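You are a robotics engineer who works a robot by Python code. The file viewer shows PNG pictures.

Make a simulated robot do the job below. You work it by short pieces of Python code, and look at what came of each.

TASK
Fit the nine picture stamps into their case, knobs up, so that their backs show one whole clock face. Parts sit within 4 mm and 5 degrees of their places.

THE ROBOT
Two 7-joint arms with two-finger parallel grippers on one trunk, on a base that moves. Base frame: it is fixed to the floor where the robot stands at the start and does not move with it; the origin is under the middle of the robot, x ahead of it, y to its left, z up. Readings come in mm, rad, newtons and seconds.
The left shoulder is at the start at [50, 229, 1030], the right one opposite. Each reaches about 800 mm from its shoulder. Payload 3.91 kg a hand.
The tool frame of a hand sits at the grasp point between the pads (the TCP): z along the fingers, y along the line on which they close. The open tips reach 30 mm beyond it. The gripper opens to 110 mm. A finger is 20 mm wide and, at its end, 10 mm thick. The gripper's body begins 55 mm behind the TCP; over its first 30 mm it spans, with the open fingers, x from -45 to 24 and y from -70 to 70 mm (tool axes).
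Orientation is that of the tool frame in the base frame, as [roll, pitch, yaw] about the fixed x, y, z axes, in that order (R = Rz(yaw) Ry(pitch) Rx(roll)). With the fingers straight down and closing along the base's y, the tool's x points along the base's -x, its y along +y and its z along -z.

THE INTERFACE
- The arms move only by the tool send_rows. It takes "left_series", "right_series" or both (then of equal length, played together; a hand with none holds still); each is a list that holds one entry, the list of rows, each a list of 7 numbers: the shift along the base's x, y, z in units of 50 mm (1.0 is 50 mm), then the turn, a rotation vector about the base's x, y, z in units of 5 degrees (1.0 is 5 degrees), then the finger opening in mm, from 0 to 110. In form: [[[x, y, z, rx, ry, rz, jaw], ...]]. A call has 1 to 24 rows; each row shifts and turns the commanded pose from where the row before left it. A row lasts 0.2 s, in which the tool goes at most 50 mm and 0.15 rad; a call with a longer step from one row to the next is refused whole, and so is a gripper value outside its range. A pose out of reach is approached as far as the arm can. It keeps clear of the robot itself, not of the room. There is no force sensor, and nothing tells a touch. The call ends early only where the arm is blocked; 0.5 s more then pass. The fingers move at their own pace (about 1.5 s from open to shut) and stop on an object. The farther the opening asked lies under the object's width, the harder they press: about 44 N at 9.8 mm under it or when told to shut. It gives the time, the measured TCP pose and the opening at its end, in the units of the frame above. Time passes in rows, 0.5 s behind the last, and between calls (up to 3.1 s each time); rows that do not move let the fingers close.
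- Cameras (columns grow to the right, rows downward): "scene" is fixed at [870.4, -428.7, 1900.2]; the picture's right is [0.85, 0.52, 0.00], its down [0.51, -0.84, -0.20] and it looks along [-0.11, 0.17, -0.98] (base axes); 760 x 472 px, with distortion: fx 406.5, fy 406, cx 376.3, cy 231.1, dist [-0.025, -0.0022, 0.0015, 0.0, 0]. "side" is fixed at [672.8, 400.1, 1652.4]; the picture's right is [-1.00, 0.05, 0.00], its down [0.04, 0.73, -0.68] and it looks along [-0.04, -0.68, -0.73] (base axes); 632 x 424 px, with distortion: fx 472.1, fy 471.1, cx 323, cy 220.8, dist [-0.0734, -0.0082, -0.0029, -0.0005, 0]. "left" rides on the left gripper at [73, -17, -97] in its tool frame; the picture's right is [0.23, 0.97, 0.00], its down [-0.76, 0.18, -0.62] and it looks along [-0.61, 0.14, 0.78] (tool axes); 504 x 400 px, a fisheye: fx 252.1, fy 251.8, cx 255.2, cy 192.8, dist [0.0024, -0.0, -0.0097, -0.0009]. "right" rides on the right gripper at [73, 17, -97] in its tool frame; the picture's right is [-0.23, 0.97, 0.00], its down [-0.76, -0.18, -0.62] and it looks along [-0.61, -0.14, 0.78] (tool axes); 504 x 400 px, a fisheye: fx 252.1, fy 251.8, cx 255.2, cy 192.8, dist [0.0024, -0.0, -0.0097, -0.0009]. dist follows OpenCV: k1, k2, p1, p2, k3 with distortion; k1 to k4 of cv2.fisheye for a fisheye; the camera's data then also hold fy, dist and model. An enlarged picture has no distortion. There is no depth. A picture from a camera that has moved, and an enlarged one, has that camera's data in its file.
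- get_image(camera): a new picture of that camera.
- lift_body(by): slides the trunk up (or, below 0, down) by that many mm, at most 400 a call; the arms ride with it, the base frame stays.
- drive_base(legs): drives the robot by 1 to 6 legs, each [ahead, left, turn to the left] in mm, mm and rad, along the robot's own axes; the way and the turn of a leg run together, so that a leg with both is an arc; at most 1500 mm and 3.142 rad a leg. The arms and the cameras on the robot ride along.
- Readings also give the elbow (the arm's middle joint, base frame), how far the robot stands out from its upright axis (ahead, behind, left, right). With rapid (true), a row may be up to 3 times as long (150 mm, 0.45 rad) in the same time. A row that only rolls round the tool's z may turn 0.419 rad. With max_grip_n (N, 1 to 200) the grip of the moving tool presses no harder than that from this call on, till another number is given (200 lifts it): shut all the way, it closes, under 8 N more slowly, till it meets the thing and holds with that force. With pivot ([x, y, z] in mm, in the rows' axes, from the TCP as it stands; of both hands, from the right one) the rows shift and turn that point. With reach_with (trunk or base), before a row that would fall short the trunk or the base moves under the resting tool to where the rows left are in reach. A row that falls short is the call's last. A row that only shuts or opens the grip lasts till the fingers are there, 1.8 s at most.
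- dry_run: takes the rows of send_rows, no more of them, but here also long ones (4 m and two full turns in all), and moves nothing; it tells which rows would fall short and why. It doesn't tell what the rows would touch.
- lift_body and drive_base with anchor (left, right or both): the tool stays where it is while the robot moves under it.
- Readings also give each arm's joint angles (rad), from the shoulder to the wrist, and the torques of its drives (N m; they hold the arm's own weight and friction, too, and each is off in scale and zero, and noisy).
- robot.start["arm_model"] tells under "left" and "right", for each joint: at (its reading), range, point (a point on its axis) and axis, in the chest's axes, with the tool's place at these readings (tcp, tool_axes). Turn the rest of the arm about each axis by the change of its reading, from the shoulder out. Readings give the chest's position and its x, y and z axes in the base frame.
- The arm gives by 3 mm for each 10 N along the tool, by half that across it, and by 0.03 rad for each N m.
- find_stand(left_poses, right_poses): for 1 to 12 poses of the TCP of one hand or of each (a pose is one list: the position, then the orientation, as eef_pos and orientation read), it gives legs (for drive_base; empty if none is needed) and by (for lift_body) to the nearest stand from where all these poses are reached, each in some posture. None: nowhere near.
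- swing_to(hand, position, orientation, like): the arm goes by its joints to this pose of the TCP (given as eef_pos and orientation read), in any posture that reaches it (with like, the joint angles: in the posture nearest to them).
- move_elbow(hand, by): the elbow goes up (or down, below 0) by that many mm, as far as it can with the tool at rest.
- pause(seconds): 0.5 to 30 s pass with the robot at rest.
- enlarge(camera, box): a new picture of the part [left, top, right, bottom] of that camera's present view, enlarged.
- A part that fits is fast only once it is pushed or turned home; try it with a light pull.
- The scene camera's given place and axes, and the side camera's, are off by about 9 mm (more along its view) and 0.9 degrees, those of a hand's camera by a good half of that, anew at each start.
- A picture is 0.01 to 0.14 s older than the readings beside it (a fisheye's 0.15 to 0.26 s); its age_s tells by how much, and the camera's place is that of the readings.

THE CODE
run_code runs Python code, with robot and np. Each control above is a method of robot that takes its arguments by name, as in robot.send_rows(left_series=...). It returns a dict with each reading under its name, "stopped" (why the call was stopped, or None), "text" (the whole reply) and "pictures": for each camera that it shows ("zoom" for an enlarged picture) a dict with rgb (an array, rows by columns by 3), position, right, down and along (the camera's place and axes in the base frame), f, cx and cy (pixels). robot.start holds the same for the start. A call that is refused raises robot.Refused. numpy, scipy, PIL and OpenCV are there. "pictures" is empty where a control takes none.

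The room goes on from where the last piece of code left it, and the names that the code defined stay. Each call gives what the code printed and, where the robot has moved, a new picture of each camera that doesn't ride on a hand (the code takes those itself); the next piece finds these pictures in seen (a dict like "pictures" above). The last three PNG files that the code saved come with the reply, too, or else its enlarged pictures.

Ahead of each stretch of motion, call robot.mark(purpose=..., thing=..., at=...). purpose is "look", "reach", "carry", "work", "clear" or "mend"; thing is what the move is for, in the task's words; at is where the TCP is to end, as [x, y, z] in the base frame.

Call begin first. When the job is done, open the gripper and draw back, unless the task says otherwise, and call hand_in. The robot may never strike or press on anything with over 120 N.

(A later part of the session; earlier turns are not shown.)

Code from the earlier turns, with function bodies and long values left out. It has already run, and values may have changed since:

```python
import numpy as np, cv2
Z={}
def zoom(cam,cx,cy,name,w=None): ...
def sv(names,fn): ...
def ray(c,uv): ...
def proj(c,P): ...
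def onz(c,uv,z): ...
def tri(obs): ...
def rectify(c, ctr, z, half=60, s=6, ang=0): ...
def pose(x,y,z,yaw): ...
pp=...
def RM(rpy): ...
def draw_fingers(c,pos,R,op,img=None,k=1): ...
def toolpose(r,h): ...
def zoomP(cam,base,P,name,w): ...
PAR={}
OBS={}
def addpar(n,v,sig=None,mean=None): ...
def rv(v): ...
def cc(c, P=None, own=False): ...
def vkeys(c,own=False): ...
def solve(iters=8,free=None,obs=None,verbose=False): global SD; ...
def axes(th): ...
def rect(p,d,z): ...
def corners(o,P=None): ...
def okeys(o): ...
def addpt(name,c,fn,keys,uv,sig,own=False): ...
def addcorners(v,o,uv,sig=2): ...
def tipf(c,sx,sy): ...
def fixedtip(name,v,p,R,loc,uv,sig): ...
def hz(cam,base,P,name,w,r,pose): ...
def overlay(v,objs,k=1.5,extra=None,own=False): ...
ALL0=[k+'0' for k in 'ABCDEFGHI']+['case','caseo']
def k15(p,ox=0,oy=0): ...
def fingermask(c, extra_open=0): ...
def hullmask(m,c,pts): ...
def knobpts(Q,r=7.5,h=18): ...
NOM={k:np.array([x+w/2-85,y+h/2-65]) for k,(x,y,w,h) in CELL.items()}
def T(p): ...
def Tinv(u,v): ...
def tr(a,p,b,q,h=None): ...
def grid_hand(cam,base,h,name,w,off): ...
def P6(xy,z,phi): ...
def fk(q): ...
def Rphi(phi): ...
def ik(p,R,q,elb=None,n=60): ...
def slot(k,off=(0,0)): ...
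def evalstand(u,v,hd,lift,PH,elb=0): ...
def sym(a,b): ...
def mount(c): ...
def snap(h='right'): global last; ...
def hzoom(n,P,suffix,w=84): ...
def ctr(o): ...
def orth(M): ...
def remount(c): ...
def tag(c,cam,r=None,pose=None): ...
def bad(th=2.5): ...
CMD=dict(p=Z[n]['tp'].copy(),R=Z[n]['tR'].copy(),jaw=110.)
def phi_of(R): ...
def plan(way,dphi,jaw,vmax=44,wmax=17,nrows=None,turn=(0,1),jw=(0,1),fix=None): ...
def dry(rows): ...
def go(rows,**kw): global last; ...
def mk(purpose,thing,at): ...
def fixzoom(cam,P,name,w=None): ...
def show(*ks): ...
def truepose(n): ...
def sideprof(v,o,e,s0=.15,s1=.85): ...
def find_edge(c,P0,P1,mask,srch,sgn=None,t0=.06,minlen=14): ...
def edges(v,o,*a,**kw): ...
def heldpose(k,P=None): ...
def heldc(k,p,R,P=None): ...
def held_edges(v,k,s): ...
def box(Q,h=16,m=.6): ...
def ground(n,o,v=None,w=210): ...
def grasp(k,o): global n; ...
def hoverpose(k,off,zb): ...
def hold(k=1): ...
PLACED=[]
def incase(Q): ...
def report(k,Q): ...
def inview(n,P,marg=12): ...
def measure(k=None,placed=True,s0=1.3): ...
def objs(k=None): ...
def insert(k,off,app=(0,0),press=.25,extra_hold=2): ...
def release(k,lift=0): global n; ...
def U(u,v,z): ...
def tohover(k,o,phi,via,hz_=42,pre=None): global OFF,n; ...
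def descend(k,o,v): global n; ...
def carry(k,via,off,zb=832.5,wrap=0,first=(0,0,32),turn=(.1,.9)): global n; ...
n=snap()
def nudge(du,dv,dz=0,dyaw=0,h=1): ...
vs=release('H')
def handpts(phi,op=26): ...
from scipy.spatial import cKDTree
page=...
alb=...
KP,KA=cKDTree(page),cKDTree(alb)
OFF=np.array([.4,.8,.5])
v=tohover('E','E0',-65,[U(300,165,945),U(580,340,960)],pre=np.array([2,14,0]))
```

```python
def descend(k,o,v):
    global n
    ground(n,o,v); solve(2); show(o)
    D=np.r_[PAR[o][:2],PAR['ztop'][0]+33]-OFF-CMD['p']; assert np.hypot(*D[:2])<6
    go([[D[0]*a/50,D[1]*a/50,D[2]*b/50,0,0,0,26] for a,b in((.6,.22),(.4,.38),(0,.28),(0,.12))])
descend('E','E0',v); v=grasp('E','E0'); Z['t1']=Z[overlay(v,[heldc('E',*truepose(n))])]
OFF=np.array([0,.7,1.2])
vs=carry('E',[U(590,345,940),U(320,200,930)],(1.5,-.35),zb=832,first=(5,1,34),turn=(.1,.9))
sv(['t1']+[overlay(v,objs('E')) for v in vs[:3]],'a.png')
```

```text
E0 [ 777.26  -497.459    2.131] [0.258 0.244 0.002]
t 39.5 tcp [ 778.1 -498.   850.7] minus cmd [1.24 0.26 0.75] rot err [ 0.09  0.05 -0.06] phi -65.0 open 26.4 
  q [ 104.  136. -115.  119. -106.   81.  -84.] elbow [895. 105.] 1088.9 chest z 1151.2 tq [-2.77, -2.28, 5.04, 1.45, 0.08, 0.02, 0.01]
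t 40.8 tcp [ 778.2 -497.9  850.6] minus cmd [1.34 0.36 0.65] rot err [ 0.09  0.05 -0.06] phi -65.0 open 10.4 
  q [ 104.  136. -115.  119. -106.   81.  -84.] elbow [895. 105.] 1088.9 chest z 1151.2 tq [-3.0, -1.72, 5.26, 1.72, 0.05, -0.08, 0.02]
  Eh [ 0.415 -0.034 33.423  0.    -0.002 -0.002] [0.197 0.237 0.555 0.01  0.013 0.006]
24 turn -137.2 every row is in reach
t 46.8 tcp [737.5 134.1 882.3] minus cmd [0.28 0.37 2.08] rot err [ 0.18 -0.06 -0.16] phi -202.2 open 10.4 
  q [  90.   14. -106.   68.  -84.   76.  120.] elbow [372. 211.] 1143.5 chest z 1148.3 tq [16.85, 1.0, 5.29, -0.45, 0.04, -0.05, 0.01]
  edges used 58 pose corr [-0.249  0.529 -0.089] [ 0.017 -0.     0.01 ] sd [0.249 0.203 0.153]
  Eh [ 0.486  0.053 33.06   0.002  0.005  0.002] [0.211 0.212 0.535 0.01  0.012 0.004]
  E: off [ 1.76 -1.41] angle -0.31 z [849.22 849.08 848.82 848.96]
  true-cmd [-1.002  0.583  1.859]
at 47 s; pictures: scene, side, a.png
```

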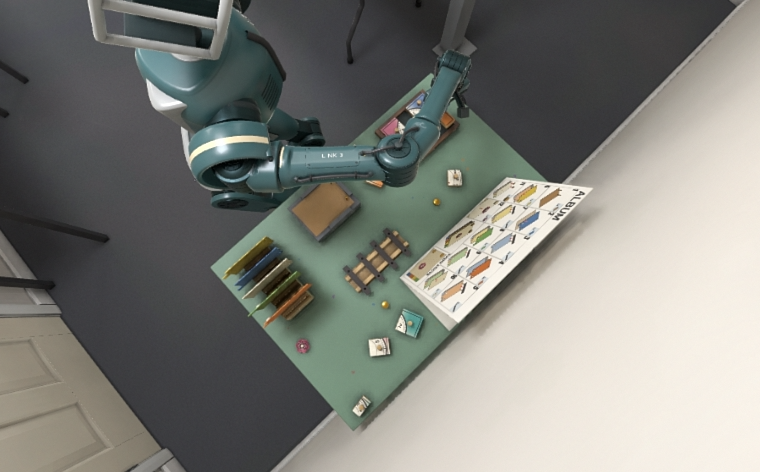

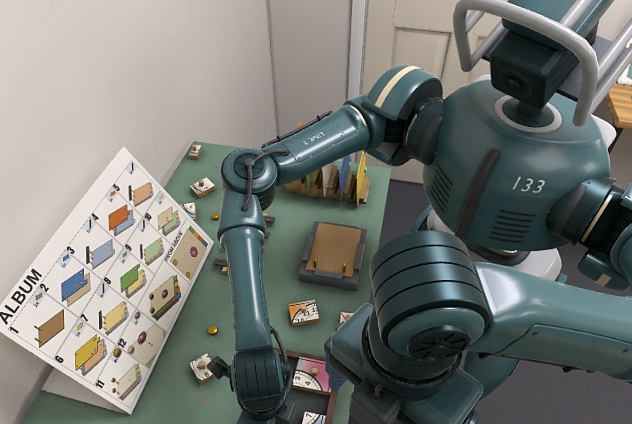

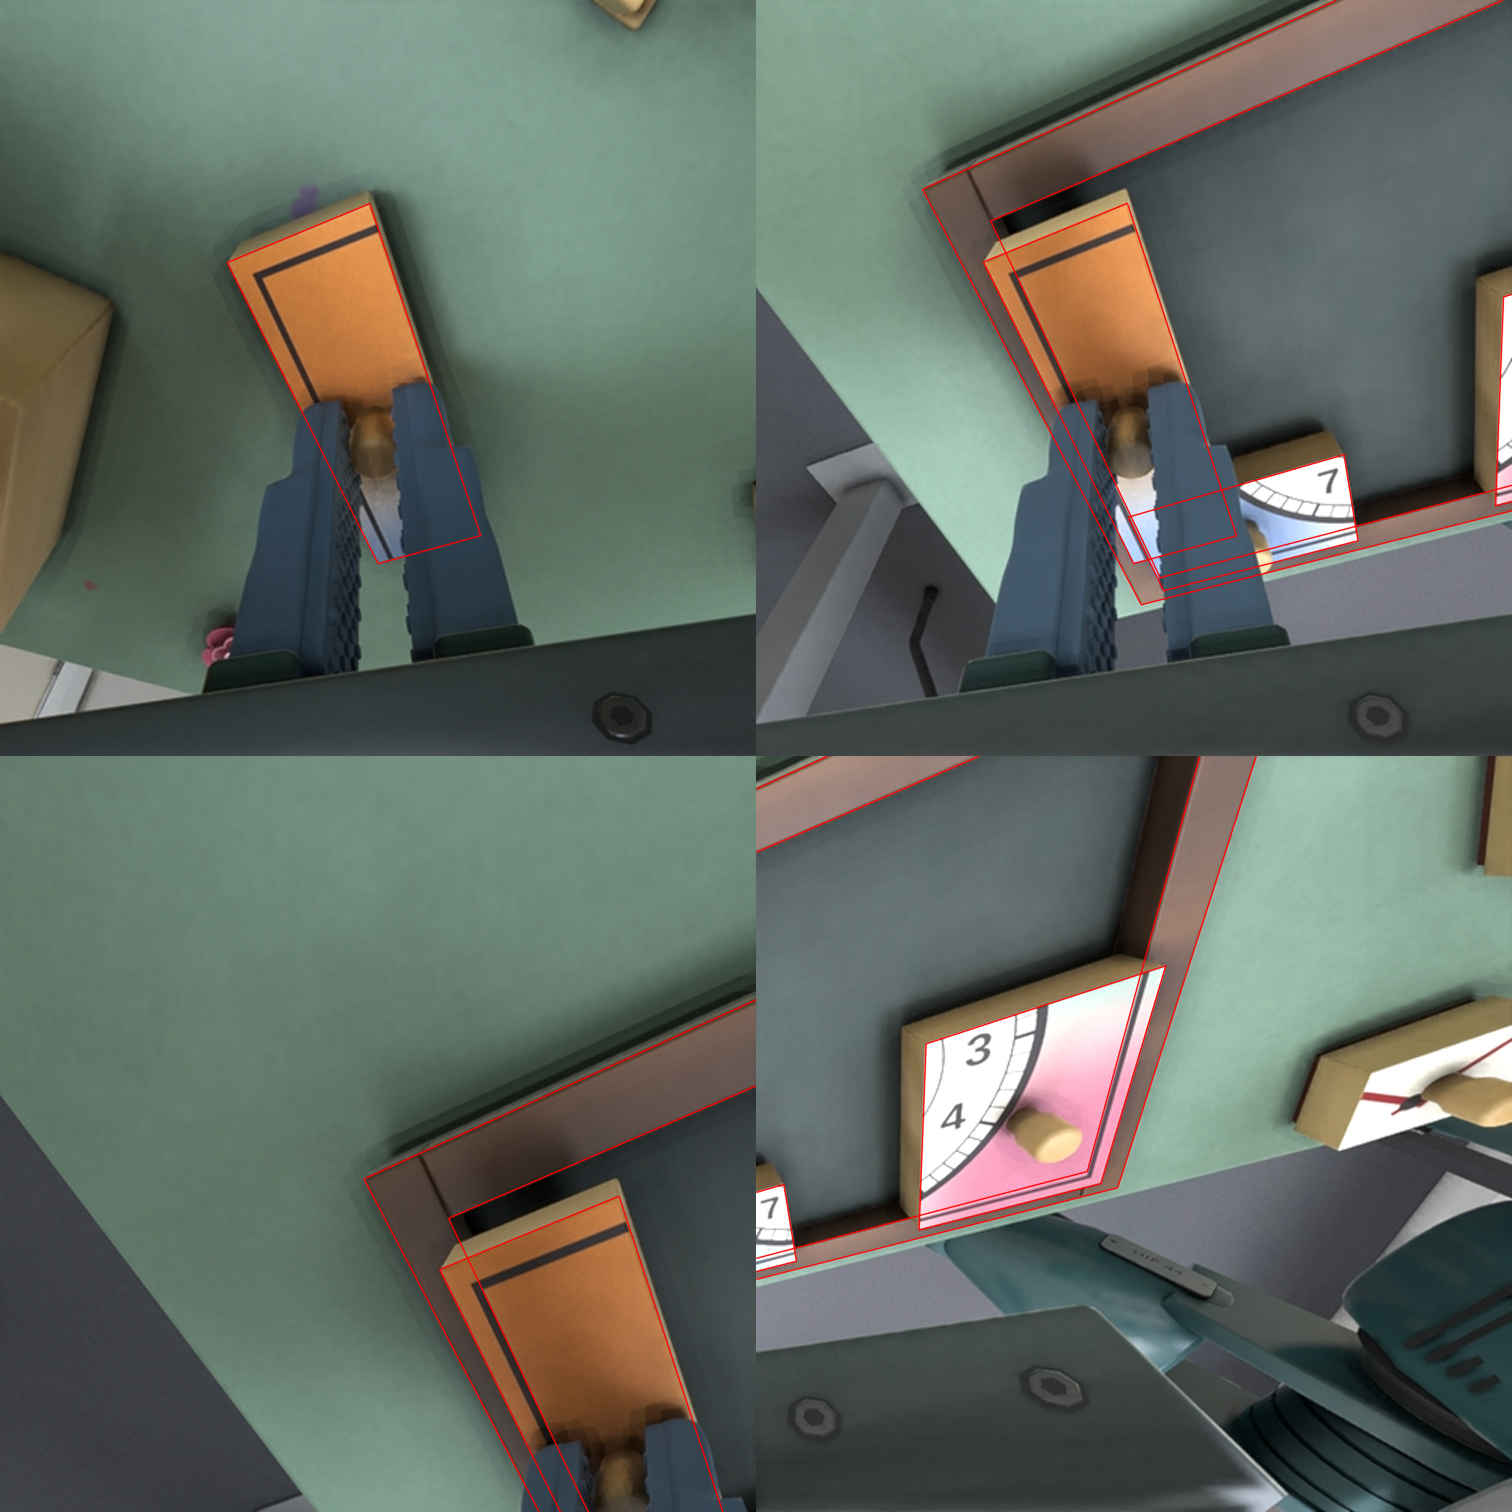

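```python
def lower(k,off,ztop_,fz=(.1,.3,.35,.25),fx=(.8,.2,0,0),h=2,yaw=0):
    global n
    p,R=truepose(n); g,d=hoverpose(k,np.array(off,float),ztop_-16); D=g-p; d+=yaw
    with np.printoptions(precision=2): print('  correction',D,'yaw',round(d,2))
    go([[D[0]*a/50,D[1]*a/50,D[2]*b/50,0,0,d*a/5,CMD['jaw']] for a,b in zip(fx,fz)]+hold(h))
    n=snap(); vs=measure(k,s0=1.1); print('  true-cmd',truepose(n)[0]-CMD['p']); return vs
vs=lower('E',(1.0,-.3),839.5)
sv([overlay(v,objs('E')) for v in vs[:2]],'a.png')
```

```text
correction [ 1.27  0.45 -9.52] yaw 0.31
t 48.2 tcp [737.9 134.3 871.2] minus cmd [-0.59  0.12  0.5 ] rot err [0.26 0.15 0.05] phi -201.9 open 10.4 
  q [  89.   14. -107.   67.  -83.   74.  118.] elbow [370. 213.] 1143.0 chest z 1151.3 tq [17.11, 0.93, 5.33, -0.37, 0.03, -0.01, 0.03]
  res e_r19h_Eh_0 [-5.7  1.3]
  edges used 58 pose corr [-0.502  0.43   0.277] [-0.02  -0.022  0.031] sd [0.216 0.184 0.145]
  Eh [ 0.583  0.057 32.822  0.002  0.015  0.007] [0.198 0.19  0.517 0.009 0.012 0.004]
  E: off [ 1.07 -0.52] angle -0.07 z [838.66 838.55 837.42 837.53]
  true-cmd [-1.171  0.521  0.161]
at 48 s; pictures: scene, side, a.png
```

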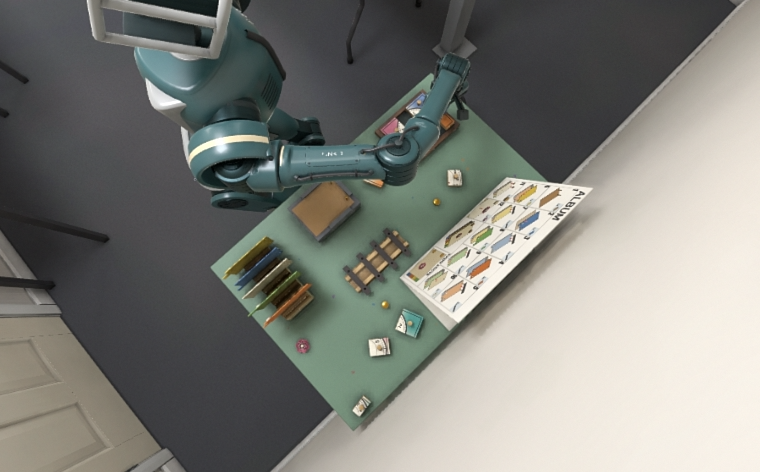

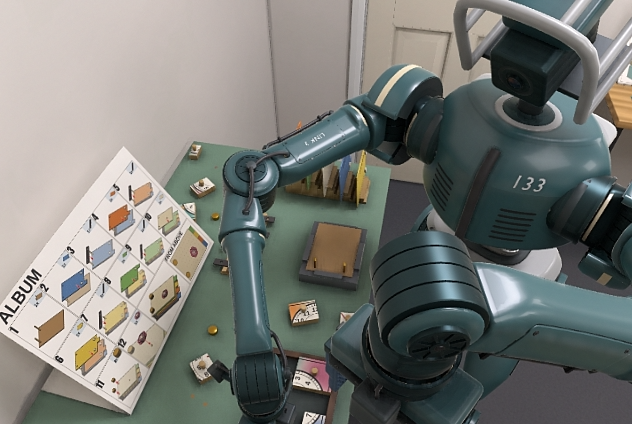

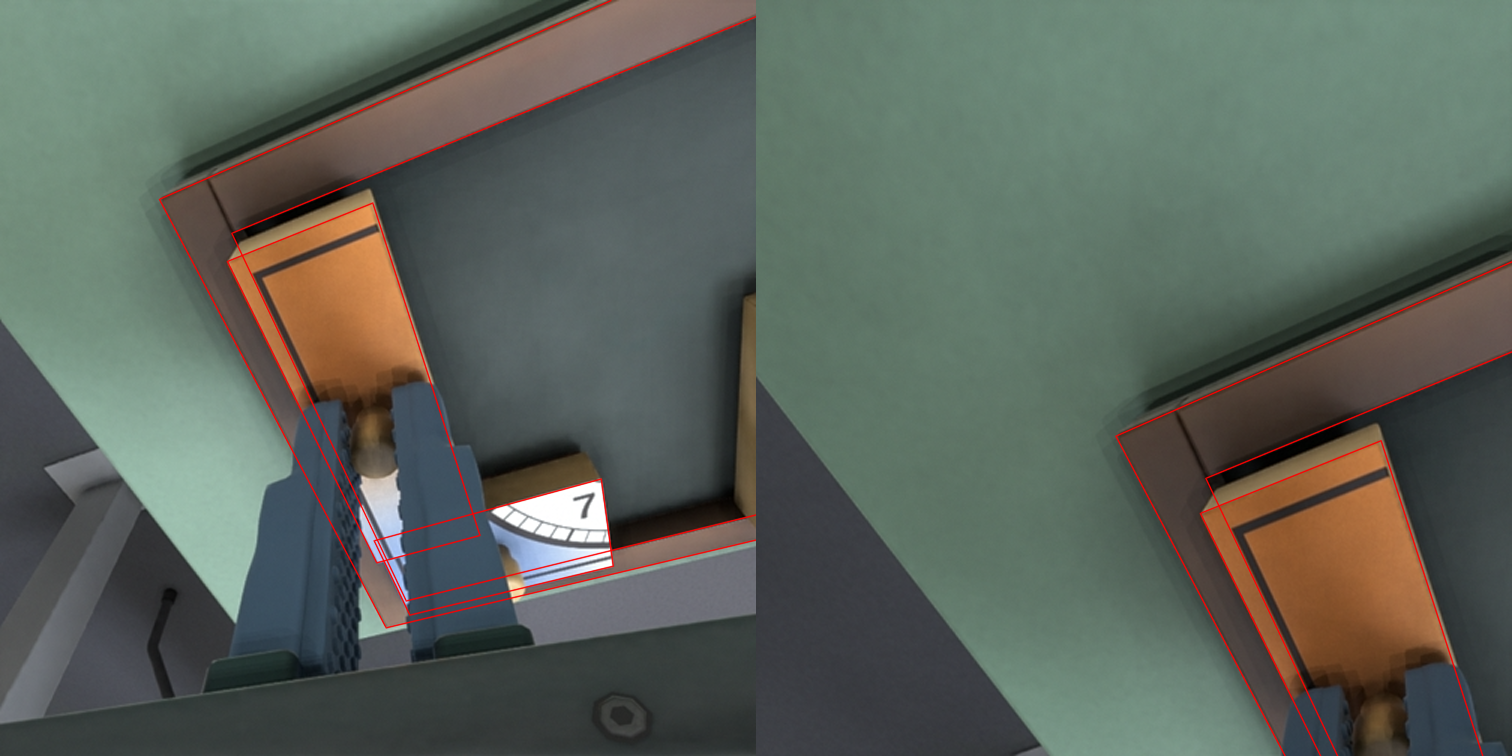

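```python
def seat(k,off,ph=None,dz=0):
    """from inside the mouth of the slot down to the floor; the sideways part comes when the stamp is below the rim"""
    zt=PAR['ztop'][0]+PAR['floor'][0]+dz
    return lower(k,off,zt,fz=(.2,.35,.27,.12,.06),fx=(0,0,.5,.5,0) if ph is None else ph,h=2)
vs=seat('E',(-.7,-.3))
sv([overlay(v,objs('E')) for v in vs[:2]],'a.png')
```

```text
correction [  0.67   1.65 -11.6 ] yaw 0.07
t 49.6 tcp [740.2 136.7 858.9] minus cmd [ 1.04  0.87 -0.2 ] rot err [ 0.26  0.15 -0.08] phi -201.9 open 10.4 
  q [  88.   13. -108.   65.  -84.   73.  118.] elbow [369. 206.] 1137.1 chest z 1151.3 tq [16.21, 1.17, 4.7, -0.46, -0.1, -0.07, -0.06]
  res e_r20h_Eh_0 [-3.9 -0.7]
  edges used 59 pose corr [-0.358 -0.507  1.017] [-0.033  0.023  0.033] sd [0.194 0.169 0.141]
  Eh [ 0.763  0.122 32.669  0.002  0.021  0.01 ] [0.188 0.176 0.502 0.009 0.011 0.004]
  E: off [-0.33  1.07] angle -0.34 z [828.37 828.32 826.75 826.8 ]
  true-cmd [0.009 0.011 1.129]
at 50 s; pictures: scene, side, a.png
```

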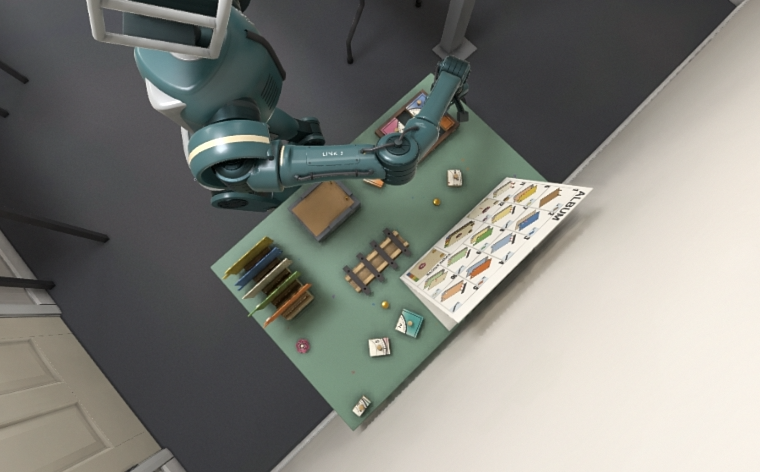

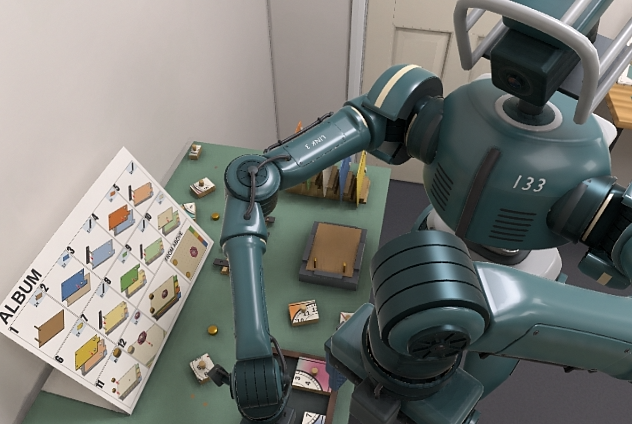

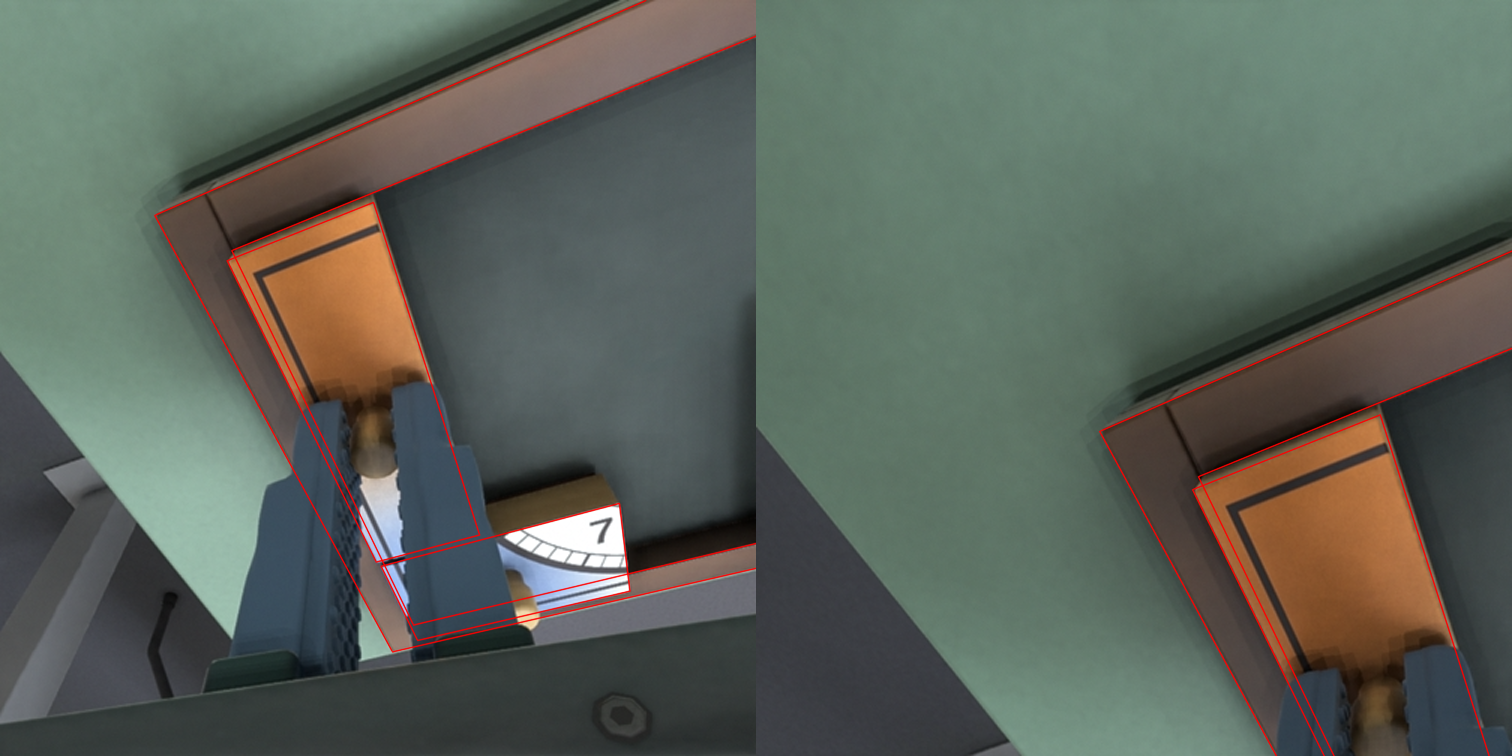

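```python
vs=release('E'); Z['t1']=Z[overlay(vs[0],objs())]; Z['t2']=Z[overlay(vs[1],objs())]
OFF=np.array([.6,.6,.5])
v=tohover('G','G0',-150,[U(300,200,945),U(580,350,950)],pre=np.array([-14,10,0]))
sv(['t1','t2',overlay(v,ALL0),'t_full'],'a.png')
```

```text
t 50.2 tcp [740.3 136.1 858.4] minus cmd [ 1.14  0.27 -0.7 ] rot err [ 0.24  0.1  -0.08] phi -201.9 open 25.6 
  q [  88.   13. -108.   65.  -84.   73.  118.] elbow [367. 207.] 1135.0 chest z 1151.3 tq [16.48, 0.27, 5.01, -0.24, 0.01, -0.11, 0.02]
  edges used 61 pose corr [-0.296  0.12  -0.004] [-0.075  0.027 -0.036] sd [0.175 0.158 0.133]
  D: off [ 0.38 -0.69] angle -0.12 z [826.3 826.3 826.3 826.3]
  H: off [ 0.   -0.62] angle 0.10 z [826.3 826.3 826.3 826.3]
  E: off [-0.43  0.69] angle -0.00 z [826.3 826.3 826.3 826.3]
20 every row is in reach
t 54.7 tcp [ 926.7 -506.2  892.7] minus cmd [ 0.96 -0.08  1.07] rot err [0.1  0.2  0.08] phi -150.0 open 25.6 
  q [ 108.  110. -112.   87.  -96.   84.   -8.] elbow [830. 219.] 1114.9 chest z 1150.9 tq [1.25, -3.09, 6.19, 0.95, -0.05, -0.12, 0.06]
at 55 s; pictures: scene, side, a.png
```

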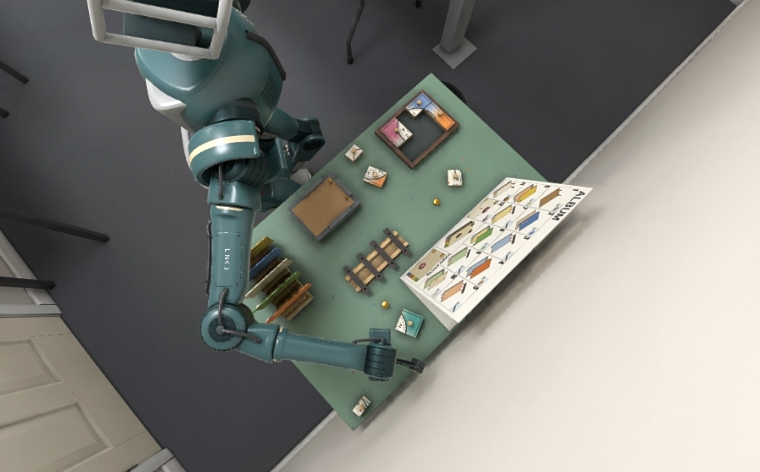

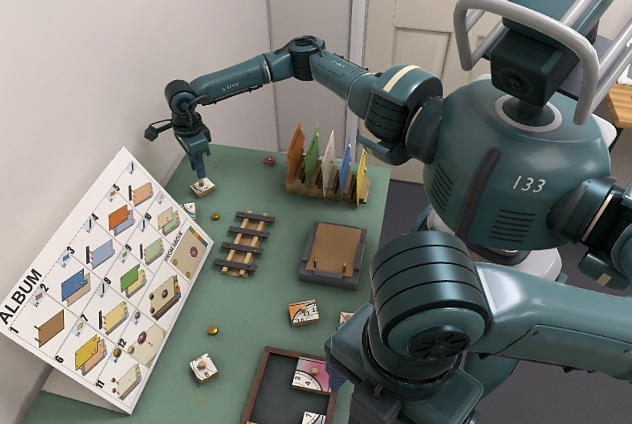

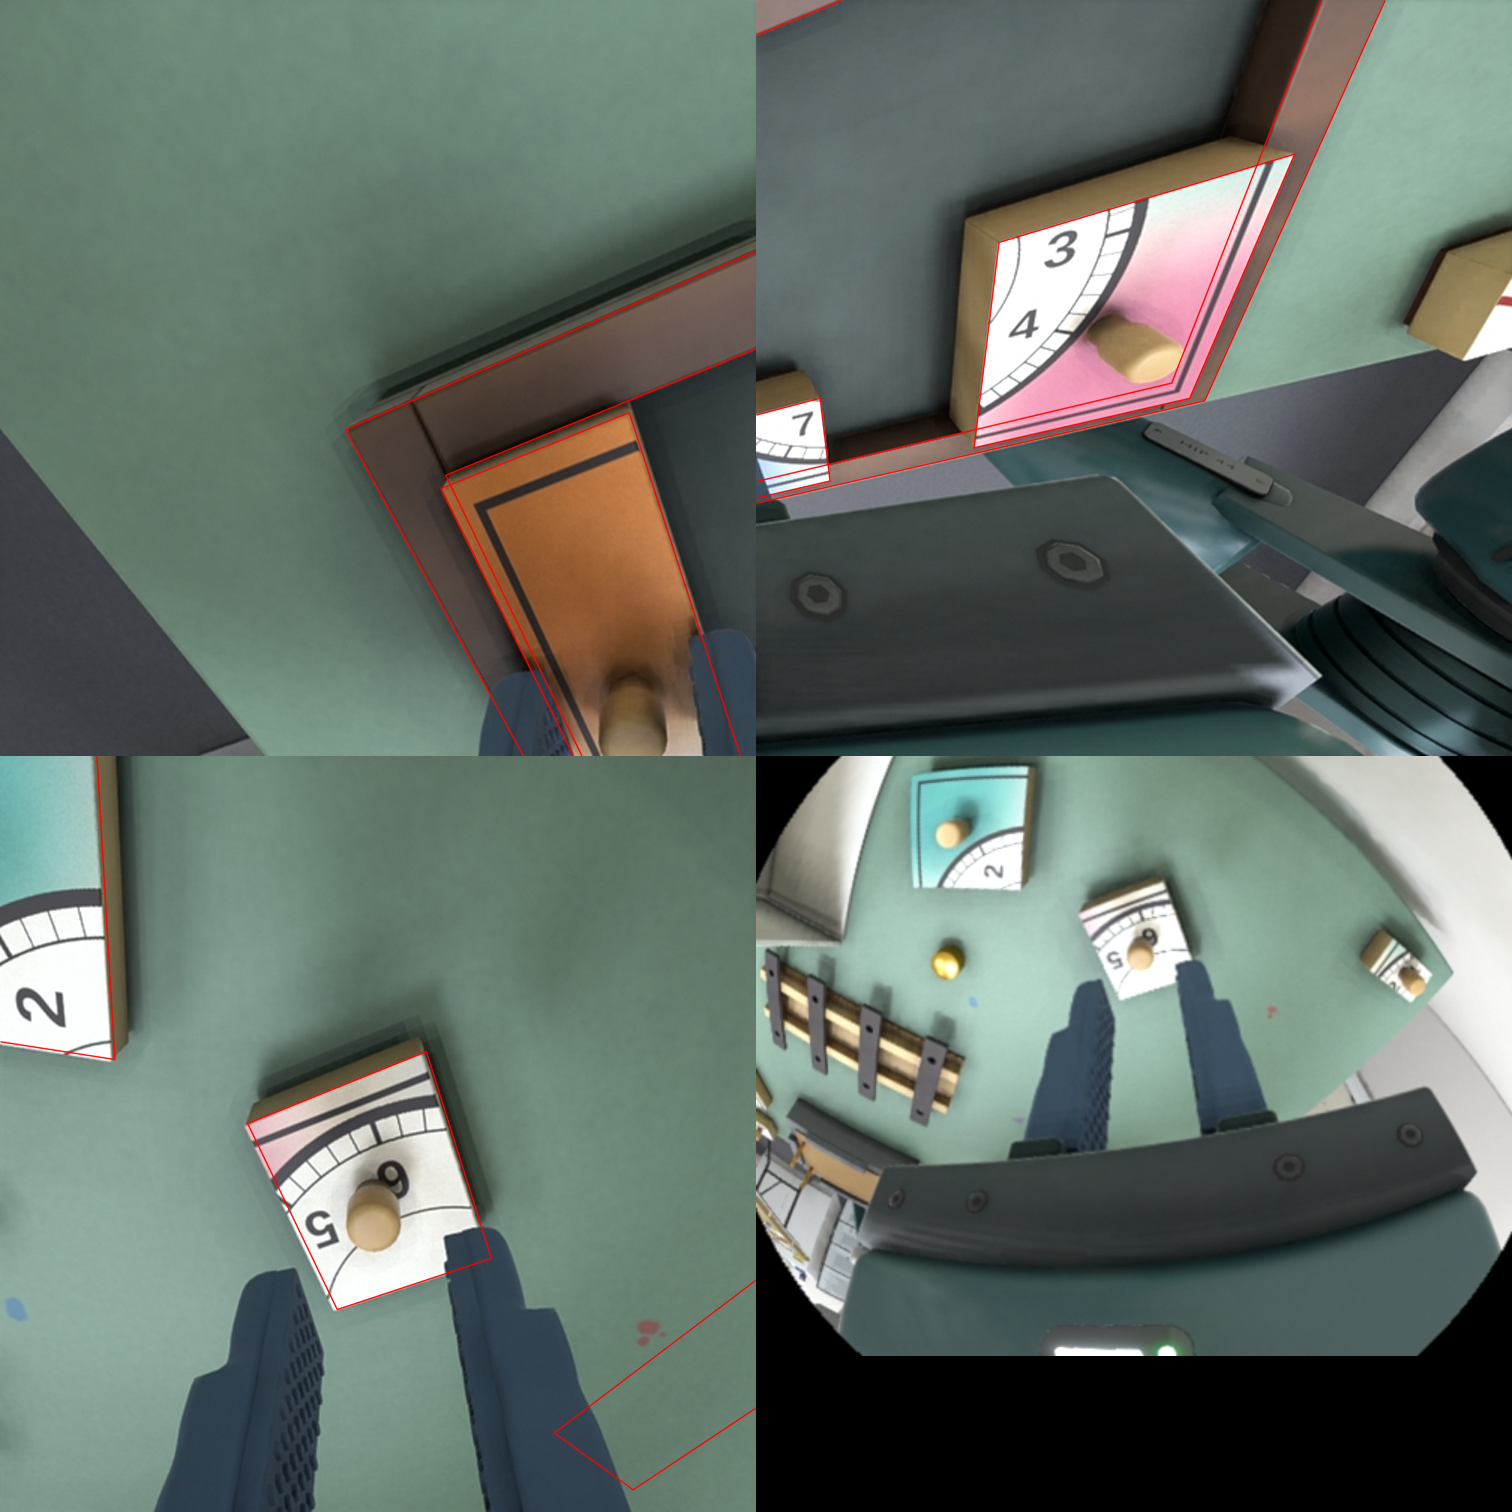

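```python
vF=hzoom(n,ctr('F0'),'F0',130); vI=hzoom(n,ctr('I0'),'I0',90); hzoom(n,U(501,380,802),'alb',110); nG=n
for s_ in(1.5,.7): edges(vF,'F0',s_); edges(vI,'I0',s_); edges(v,'G0',s_); solve(2)
show('F0','I0','floor','ztop','zrim','cam_right','dim_case')
descend('G','G0',v); v=grasp('G','G0'); Z['t1']=Z[overlay(v,[heldc('G',*truepose(n))])]
OFF=np.array([-.3,.7,1.2])
vs=carry('G',[U(580,350,940),U(320,185,930)],(.2,1.2),zb=831.5)
for j in PLACED: report(j,corners(j+'p'))
sv(['t1']+[overlay(v,objs('G')) for v in vs[:3]],'a.png')
```

```text
F0 [ 962.777 -412.12     1.717] [0.213 0.197 0.002]
  I0 [ 964.023 -653.637    1.433] [0.275 0.267 0.003]
  floor [9.156] [0.089]
  ztop [817.207] [0.3]
  zrim [819.263] [0.296]
  cam_right [-2.431 -2.185  5.763 -0.007  0.004  0.004] [0.095 0.176 0.243 0.    0.    0.   ]
  dim_case [171.047 130.825] [0.087 0.064]
  G0 [ 926.177 -505.33    -2.48 ] [0.222 0.206 0.002]
t 55.7 tcp [ 925.3 -505.   849.5] minus cmd [-0.28  0.93 -0.21] rot err [0.1  0.2  0.08] phi -150.0 open 25.6 
  q [ 108.  109. -120.   85.  -94.   76.   -8.] elbow [822. 229.] 1112.6 chest z 1148.3 tq [1.21, -3.0, 6.01, 0.84, -0.04, -0.13, 0.06]
t 57.0 tcp [ 925.1 -505.2  849.5] minus cmd [-0.48  0.73 -0.21] rot err [0.1  0.2  0.08] phi -150.0 open 10.7 
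  q [ 108.  109. -120.   85.  -94.   76.   -8.] elbow [823. 227.] 1114.2 chest z 1148.3 tq [1.61, -3.58, 5.75, 0.48, 0.08, -0.09, 0.01]
  Gh [ 1.55   0.351 32.688  0.     0.006 -0.005] [0.243 0.18  0.458 0.01  0.009 0.006]
22 turn 126.7 every row is in reach
t 62.2 tcp [665.6  76.  879.6] minus cmd [-0.35 -0.06  0.61] rot err [-0.1  -0.22 -0.1 ] phi -23.3 open 10.7 
  q [  92.   21. -107.   94.  -89.   74.  -41.] elbow [400. 237.] 1154.5 chest z 1150.2 tq [14.72, 1.12, 5.95, 0.26, 0.06, -0.05, 0.02]
  edges used 47 pose corr [-0.178 -0.298  0.494] [-0.011 -0.004  0.005] sd [0.138 0.144 0.124]
  Gh [ 1.652  0.331 32.563 -0.     0.007 -0.003] [0.235 0.164 0.432 0.009 0.008 0.004]
  G: off [1.17 0.75] angle -0.38 z [847.61 847.42 847.58 847.78]
  true-cmd [-1.036 -0.214  1.178]
  D: off [ 0.36 -0.68] angle -0.12 z [826.3 826.3 826.3 826.3]
  H: off [-0.01 -0.61] angle 0.10 z [826.3 826.3 826.3 826.3]
  E: off [-0.52  0.75] angle -0.00 z [826.3 826.3 826.3 826.3]
at 62 s; pictures: scene, side, a.png
```

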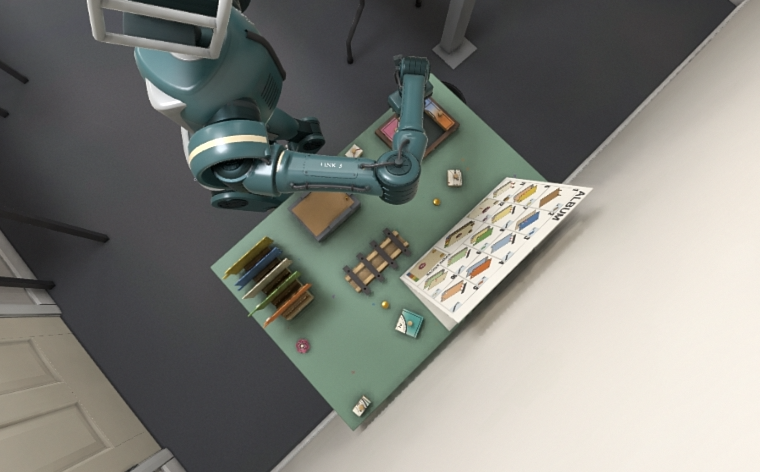

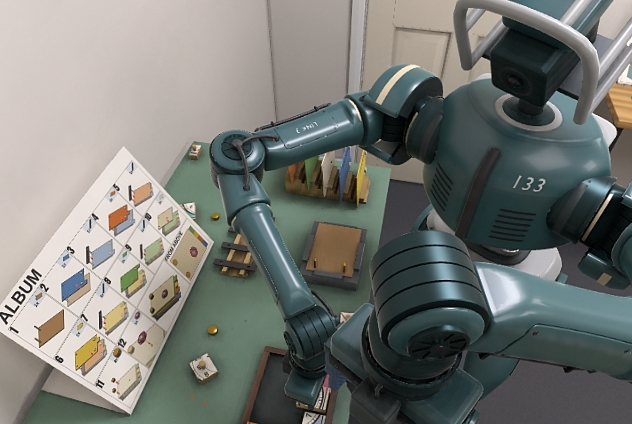

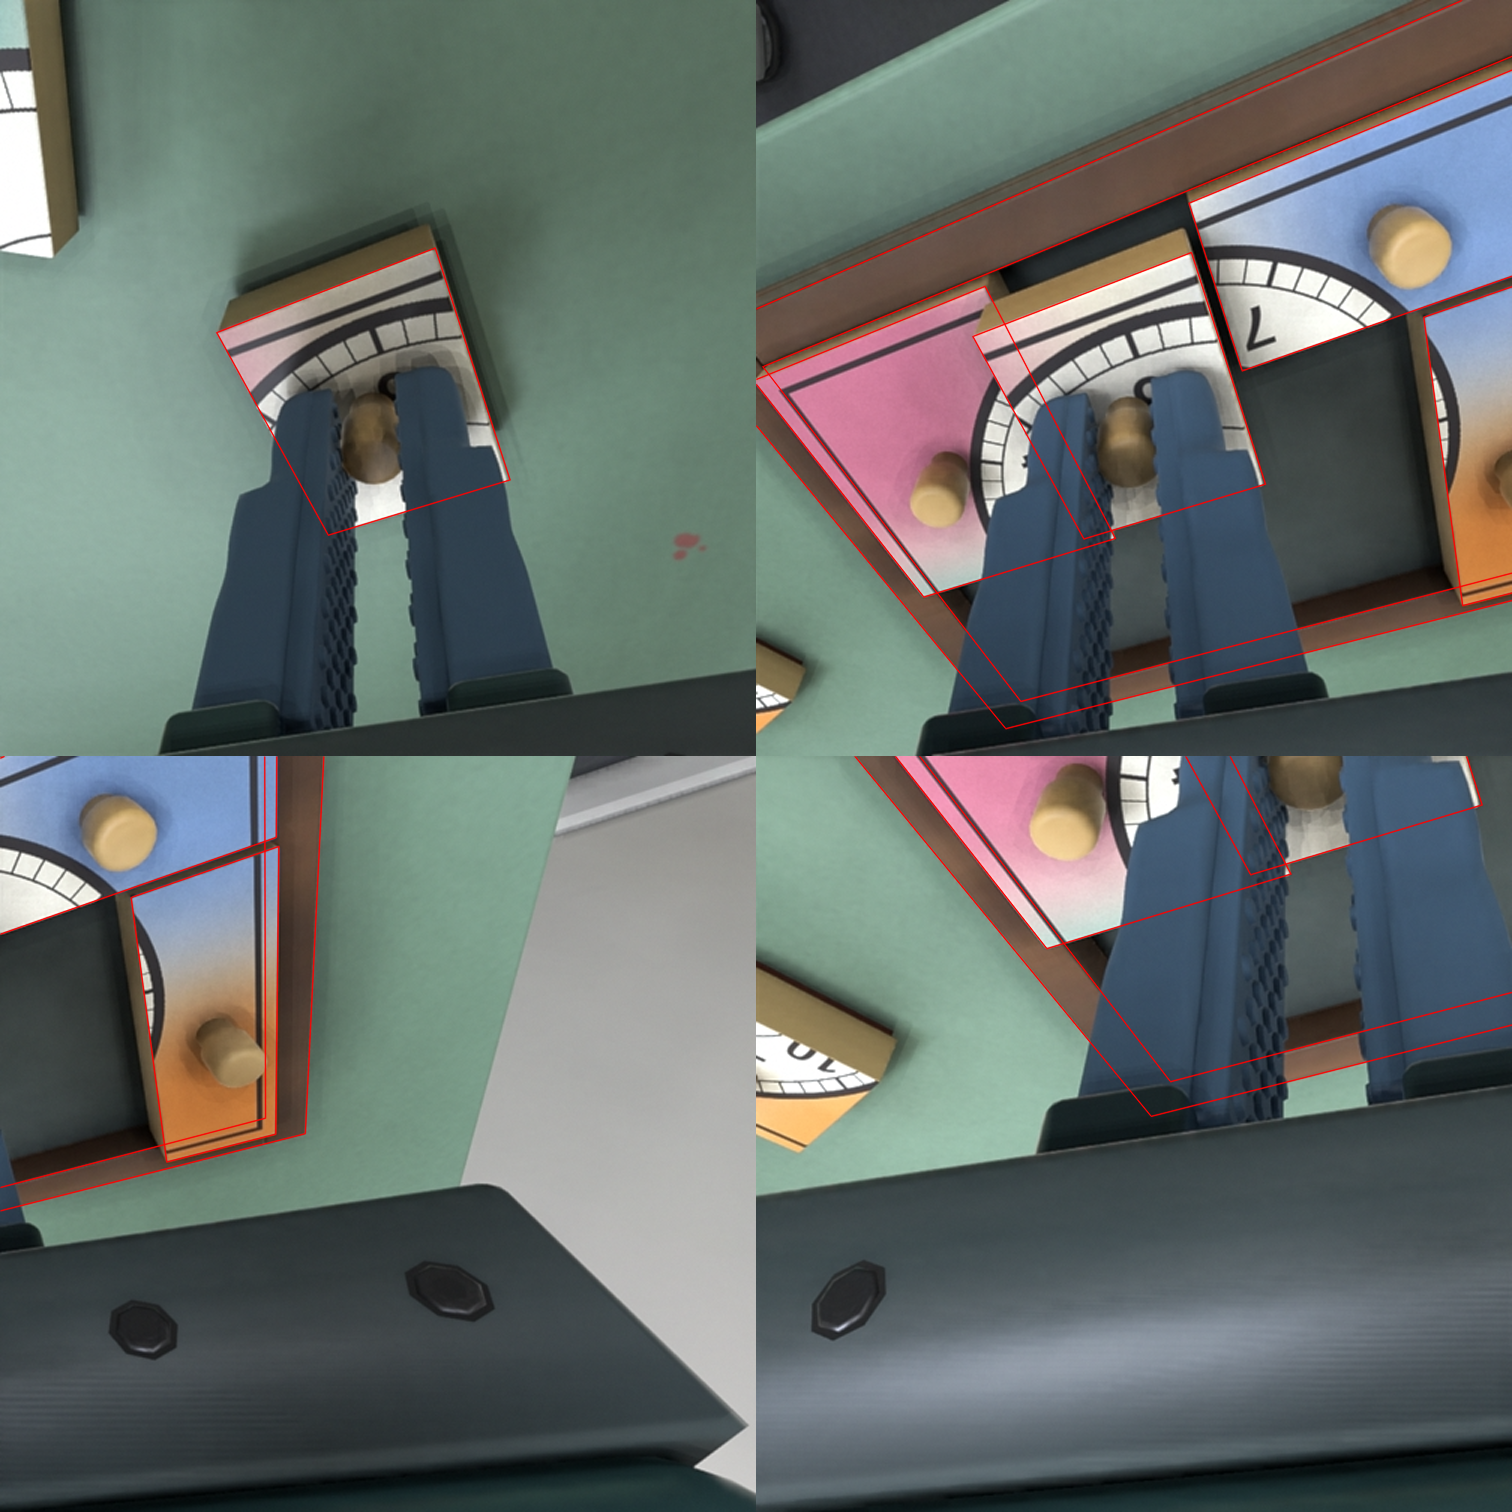

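```python
def status(k):
    Q=incase(heldc(k,*truepose(n))); return Q.mean(0)[:2]-NOM[k],Q[:,2].mean()
vs=lower('G',(.1,1.0),838.3)
o,z=status('G'); print(o,z)
if z<839.5 and abs(o[0]-.17)<1.1:
    vs=seat('G',(.15,-.5))
sv([overlay(v,objs('G')) for v in vs[:2]],'a.png')
```

```text
correction [ 0.53  0.98 -9.3 ] yaw 0.38
t 63.5 tcp [666.3  77.4 869.5] minus cmd [-0.18  0.36 -0.19] rot err [-0.05 -0.24  0.04] phi -22.9 open 10.7 
  q [  91.   21. -108.   93.  -90.   73.  -41.] elbow [400. 238.] 1148.9 chest z 1150.2 tq [14.75, 0.95, 5.89, 0.29, 0.08, -0.09, 0.02]
  edges used 40 pose corr [-0.282 -0.558  0.285] [-0.019 -0.007 -0.031] sd [0.132 0.139 0.118]
  Gh [ 1.683  0.295 32.522 -0.     0.007 -0.002] [0.216 0.147 0.407 0.009 0.007 0.004]
  G: off [0.09 0.87] angle 0.09 z [837.28 837.07 837.2  837.41]
  true-cmd [-1.112 -0.123  0.078]
[0.087 0.866] 837.2399576695539
  correction [ -1.34   0.29 -10.96] yaw -0.09
t 65.0 tcp [663.8  77.1 858.9] minus cmd [-1.34 -0.24  0.17] rot err [-0.02 -0.19  0.13] phi -23.0 open 10.7 
  q [  90.   21. -108.   92.  -91.   72.  -41.] elbow [396. 236.] 1144.4 chest z 1150.2 tq [13.76, 1.15, 5.49, 0.1, 0.07, -0.07, 0.0]
  edges used 33 pose corr [ 0.341  0.26  -0.28 ] [ 0.002 -0.    -0.003] sd [0.128 0.133 0.114]
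  Gh [ 1.662  0.265 32.544 -0.001  0.006 -0.001] [0.203 0.137 0.39  0.009 0.006 0.004]
  G: off [ 0.15 -0.95] angle 0.08 z [827.08 826.81 826.91 827.18]
  true-cmd [-1.556 -0.02   0.811]
at 65 s; pictures: scene, side, a.png
```

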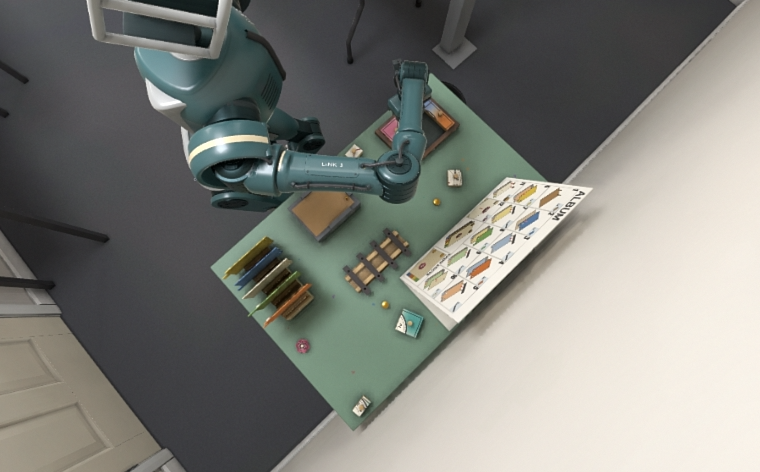

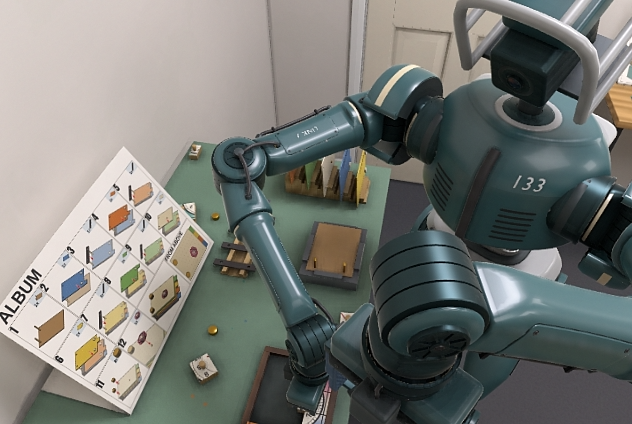

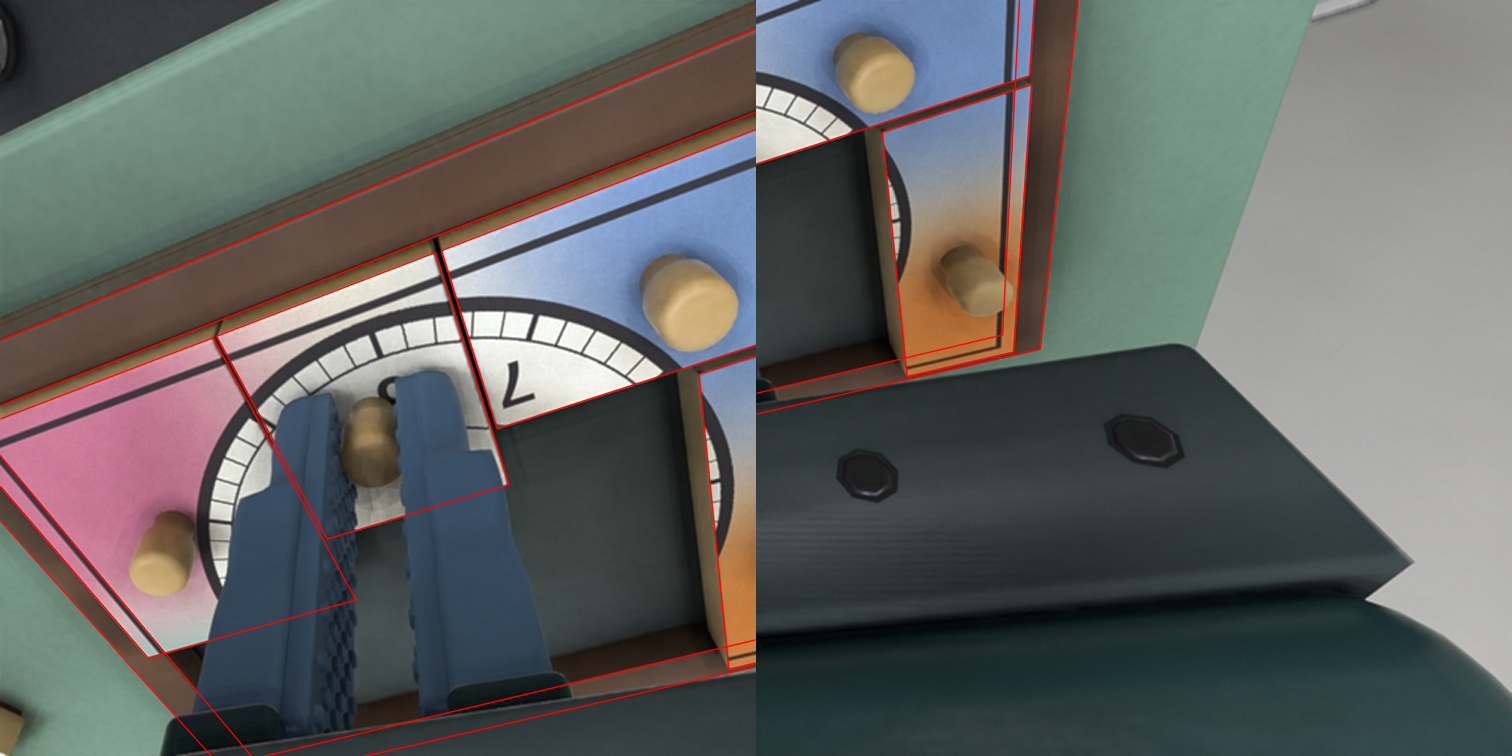

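```python
vs=release('G',.5)
for k,(a,p,b,q) in pp.items():
    if k.startswith('alb'):
        P,e=tri([(cc(Z[a]),p),(cc(Z[b]),q)]); print(k,P,e,T(P))
print('F',T(PAR['F0']),'I',T(PAR['I0']))
c=cc(Z[n],own=True)
for uv in [(1468-756,1163-756),(1477-756,1172-756),(1428-756,1088-756),(858-756,1243-756),(885-756,1166-756)]:
    d=ray(c,k15(uv))[0]@c['tR']; o=(c['position']-c['tp'])@c['tR']; print(uv,[o+d*(x-o[0])/d[0] for x in(22,24)])
zoom('scene',425,300,'s_albedge'); tag(Z['s_albedge'],'scene')
E1=np.array([U(501.5,378.6,815),U(501.5,527.3,1063),U(501.3,569,800)])
sv([overlay('s_albedge',[E1,'F0'],1.3),overlay(nG+'alb',[E1,'F0'],1.3)],'a.png')
```

```text
t 65.7 tcp [665.5  77.1 858.5] minus cmd [ 0.36 -0.24 -0.73] rot err [-0.02 -0.19  0.13] phi -23.0 open 25.5 
  q [  90.   21. -108.   92.  -91.   72.  -41.] elbow [399. 236.] 1142.5 chest z 1150.1 tq [14.85, 0.39, 5.66, 0.27, 0.01, -0.07, 0.03]
  edges used 41 pose corr [-0.363 -0.667  0.092] [-0.029  0.008 -0.011] sd [0.122 0.123 0.111]
  D: off [ 0.38 -0.69] angle -0.12 z [826.3 826.3 826.3 826.3]
  H: off [-0.04 -0.61] angle 0.10 z [826.3 826.3 826.3 826.3]
  E: off [-0.6   0.78] angle 0.03 z [826.3 826.3 826.3 826.3]
  G: off [ 0.42 -0.48] angle -0.16 z [826.3 826.3 826.3 826.3]
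alb_top_right [1024.666 -363.253 1062.851] [1.5, 1.5] [500.294 527.793]
alb_bot_right [ 881.055 -324.776  814.589] [1.2, 1.2] [500.427 379.117]
alb_bot_left [994.673  81.132 804.157] [0.1, 0.1] [ 78.94  383.439]
F [563.527 480.716] I [796.485 544.622]
(712, 407) [array([ 22.   ,  54.503, -71.529]), array([ 24.   ,  52.884, -72.314])]
(721, 416) [array([ 22.   ,  55.364, -73.66 ]), array([ 24.   ,  53.711, -74.359])]
(672, 332) [array([ 22.   ,  55.193, -54.969]), array([ 24.   ,  53.547, -56.419])]
(102, 487) [array([ 22.   , -55.28 , -74.263]), array([ 24.   , -52.492, -74.938])]
(129, 410) [array([ 22.   , -56.18 , -54.263]), array([ 24.   , -53.356, -55.741])]
at 66 s; pictures: scene, side, a.png
```

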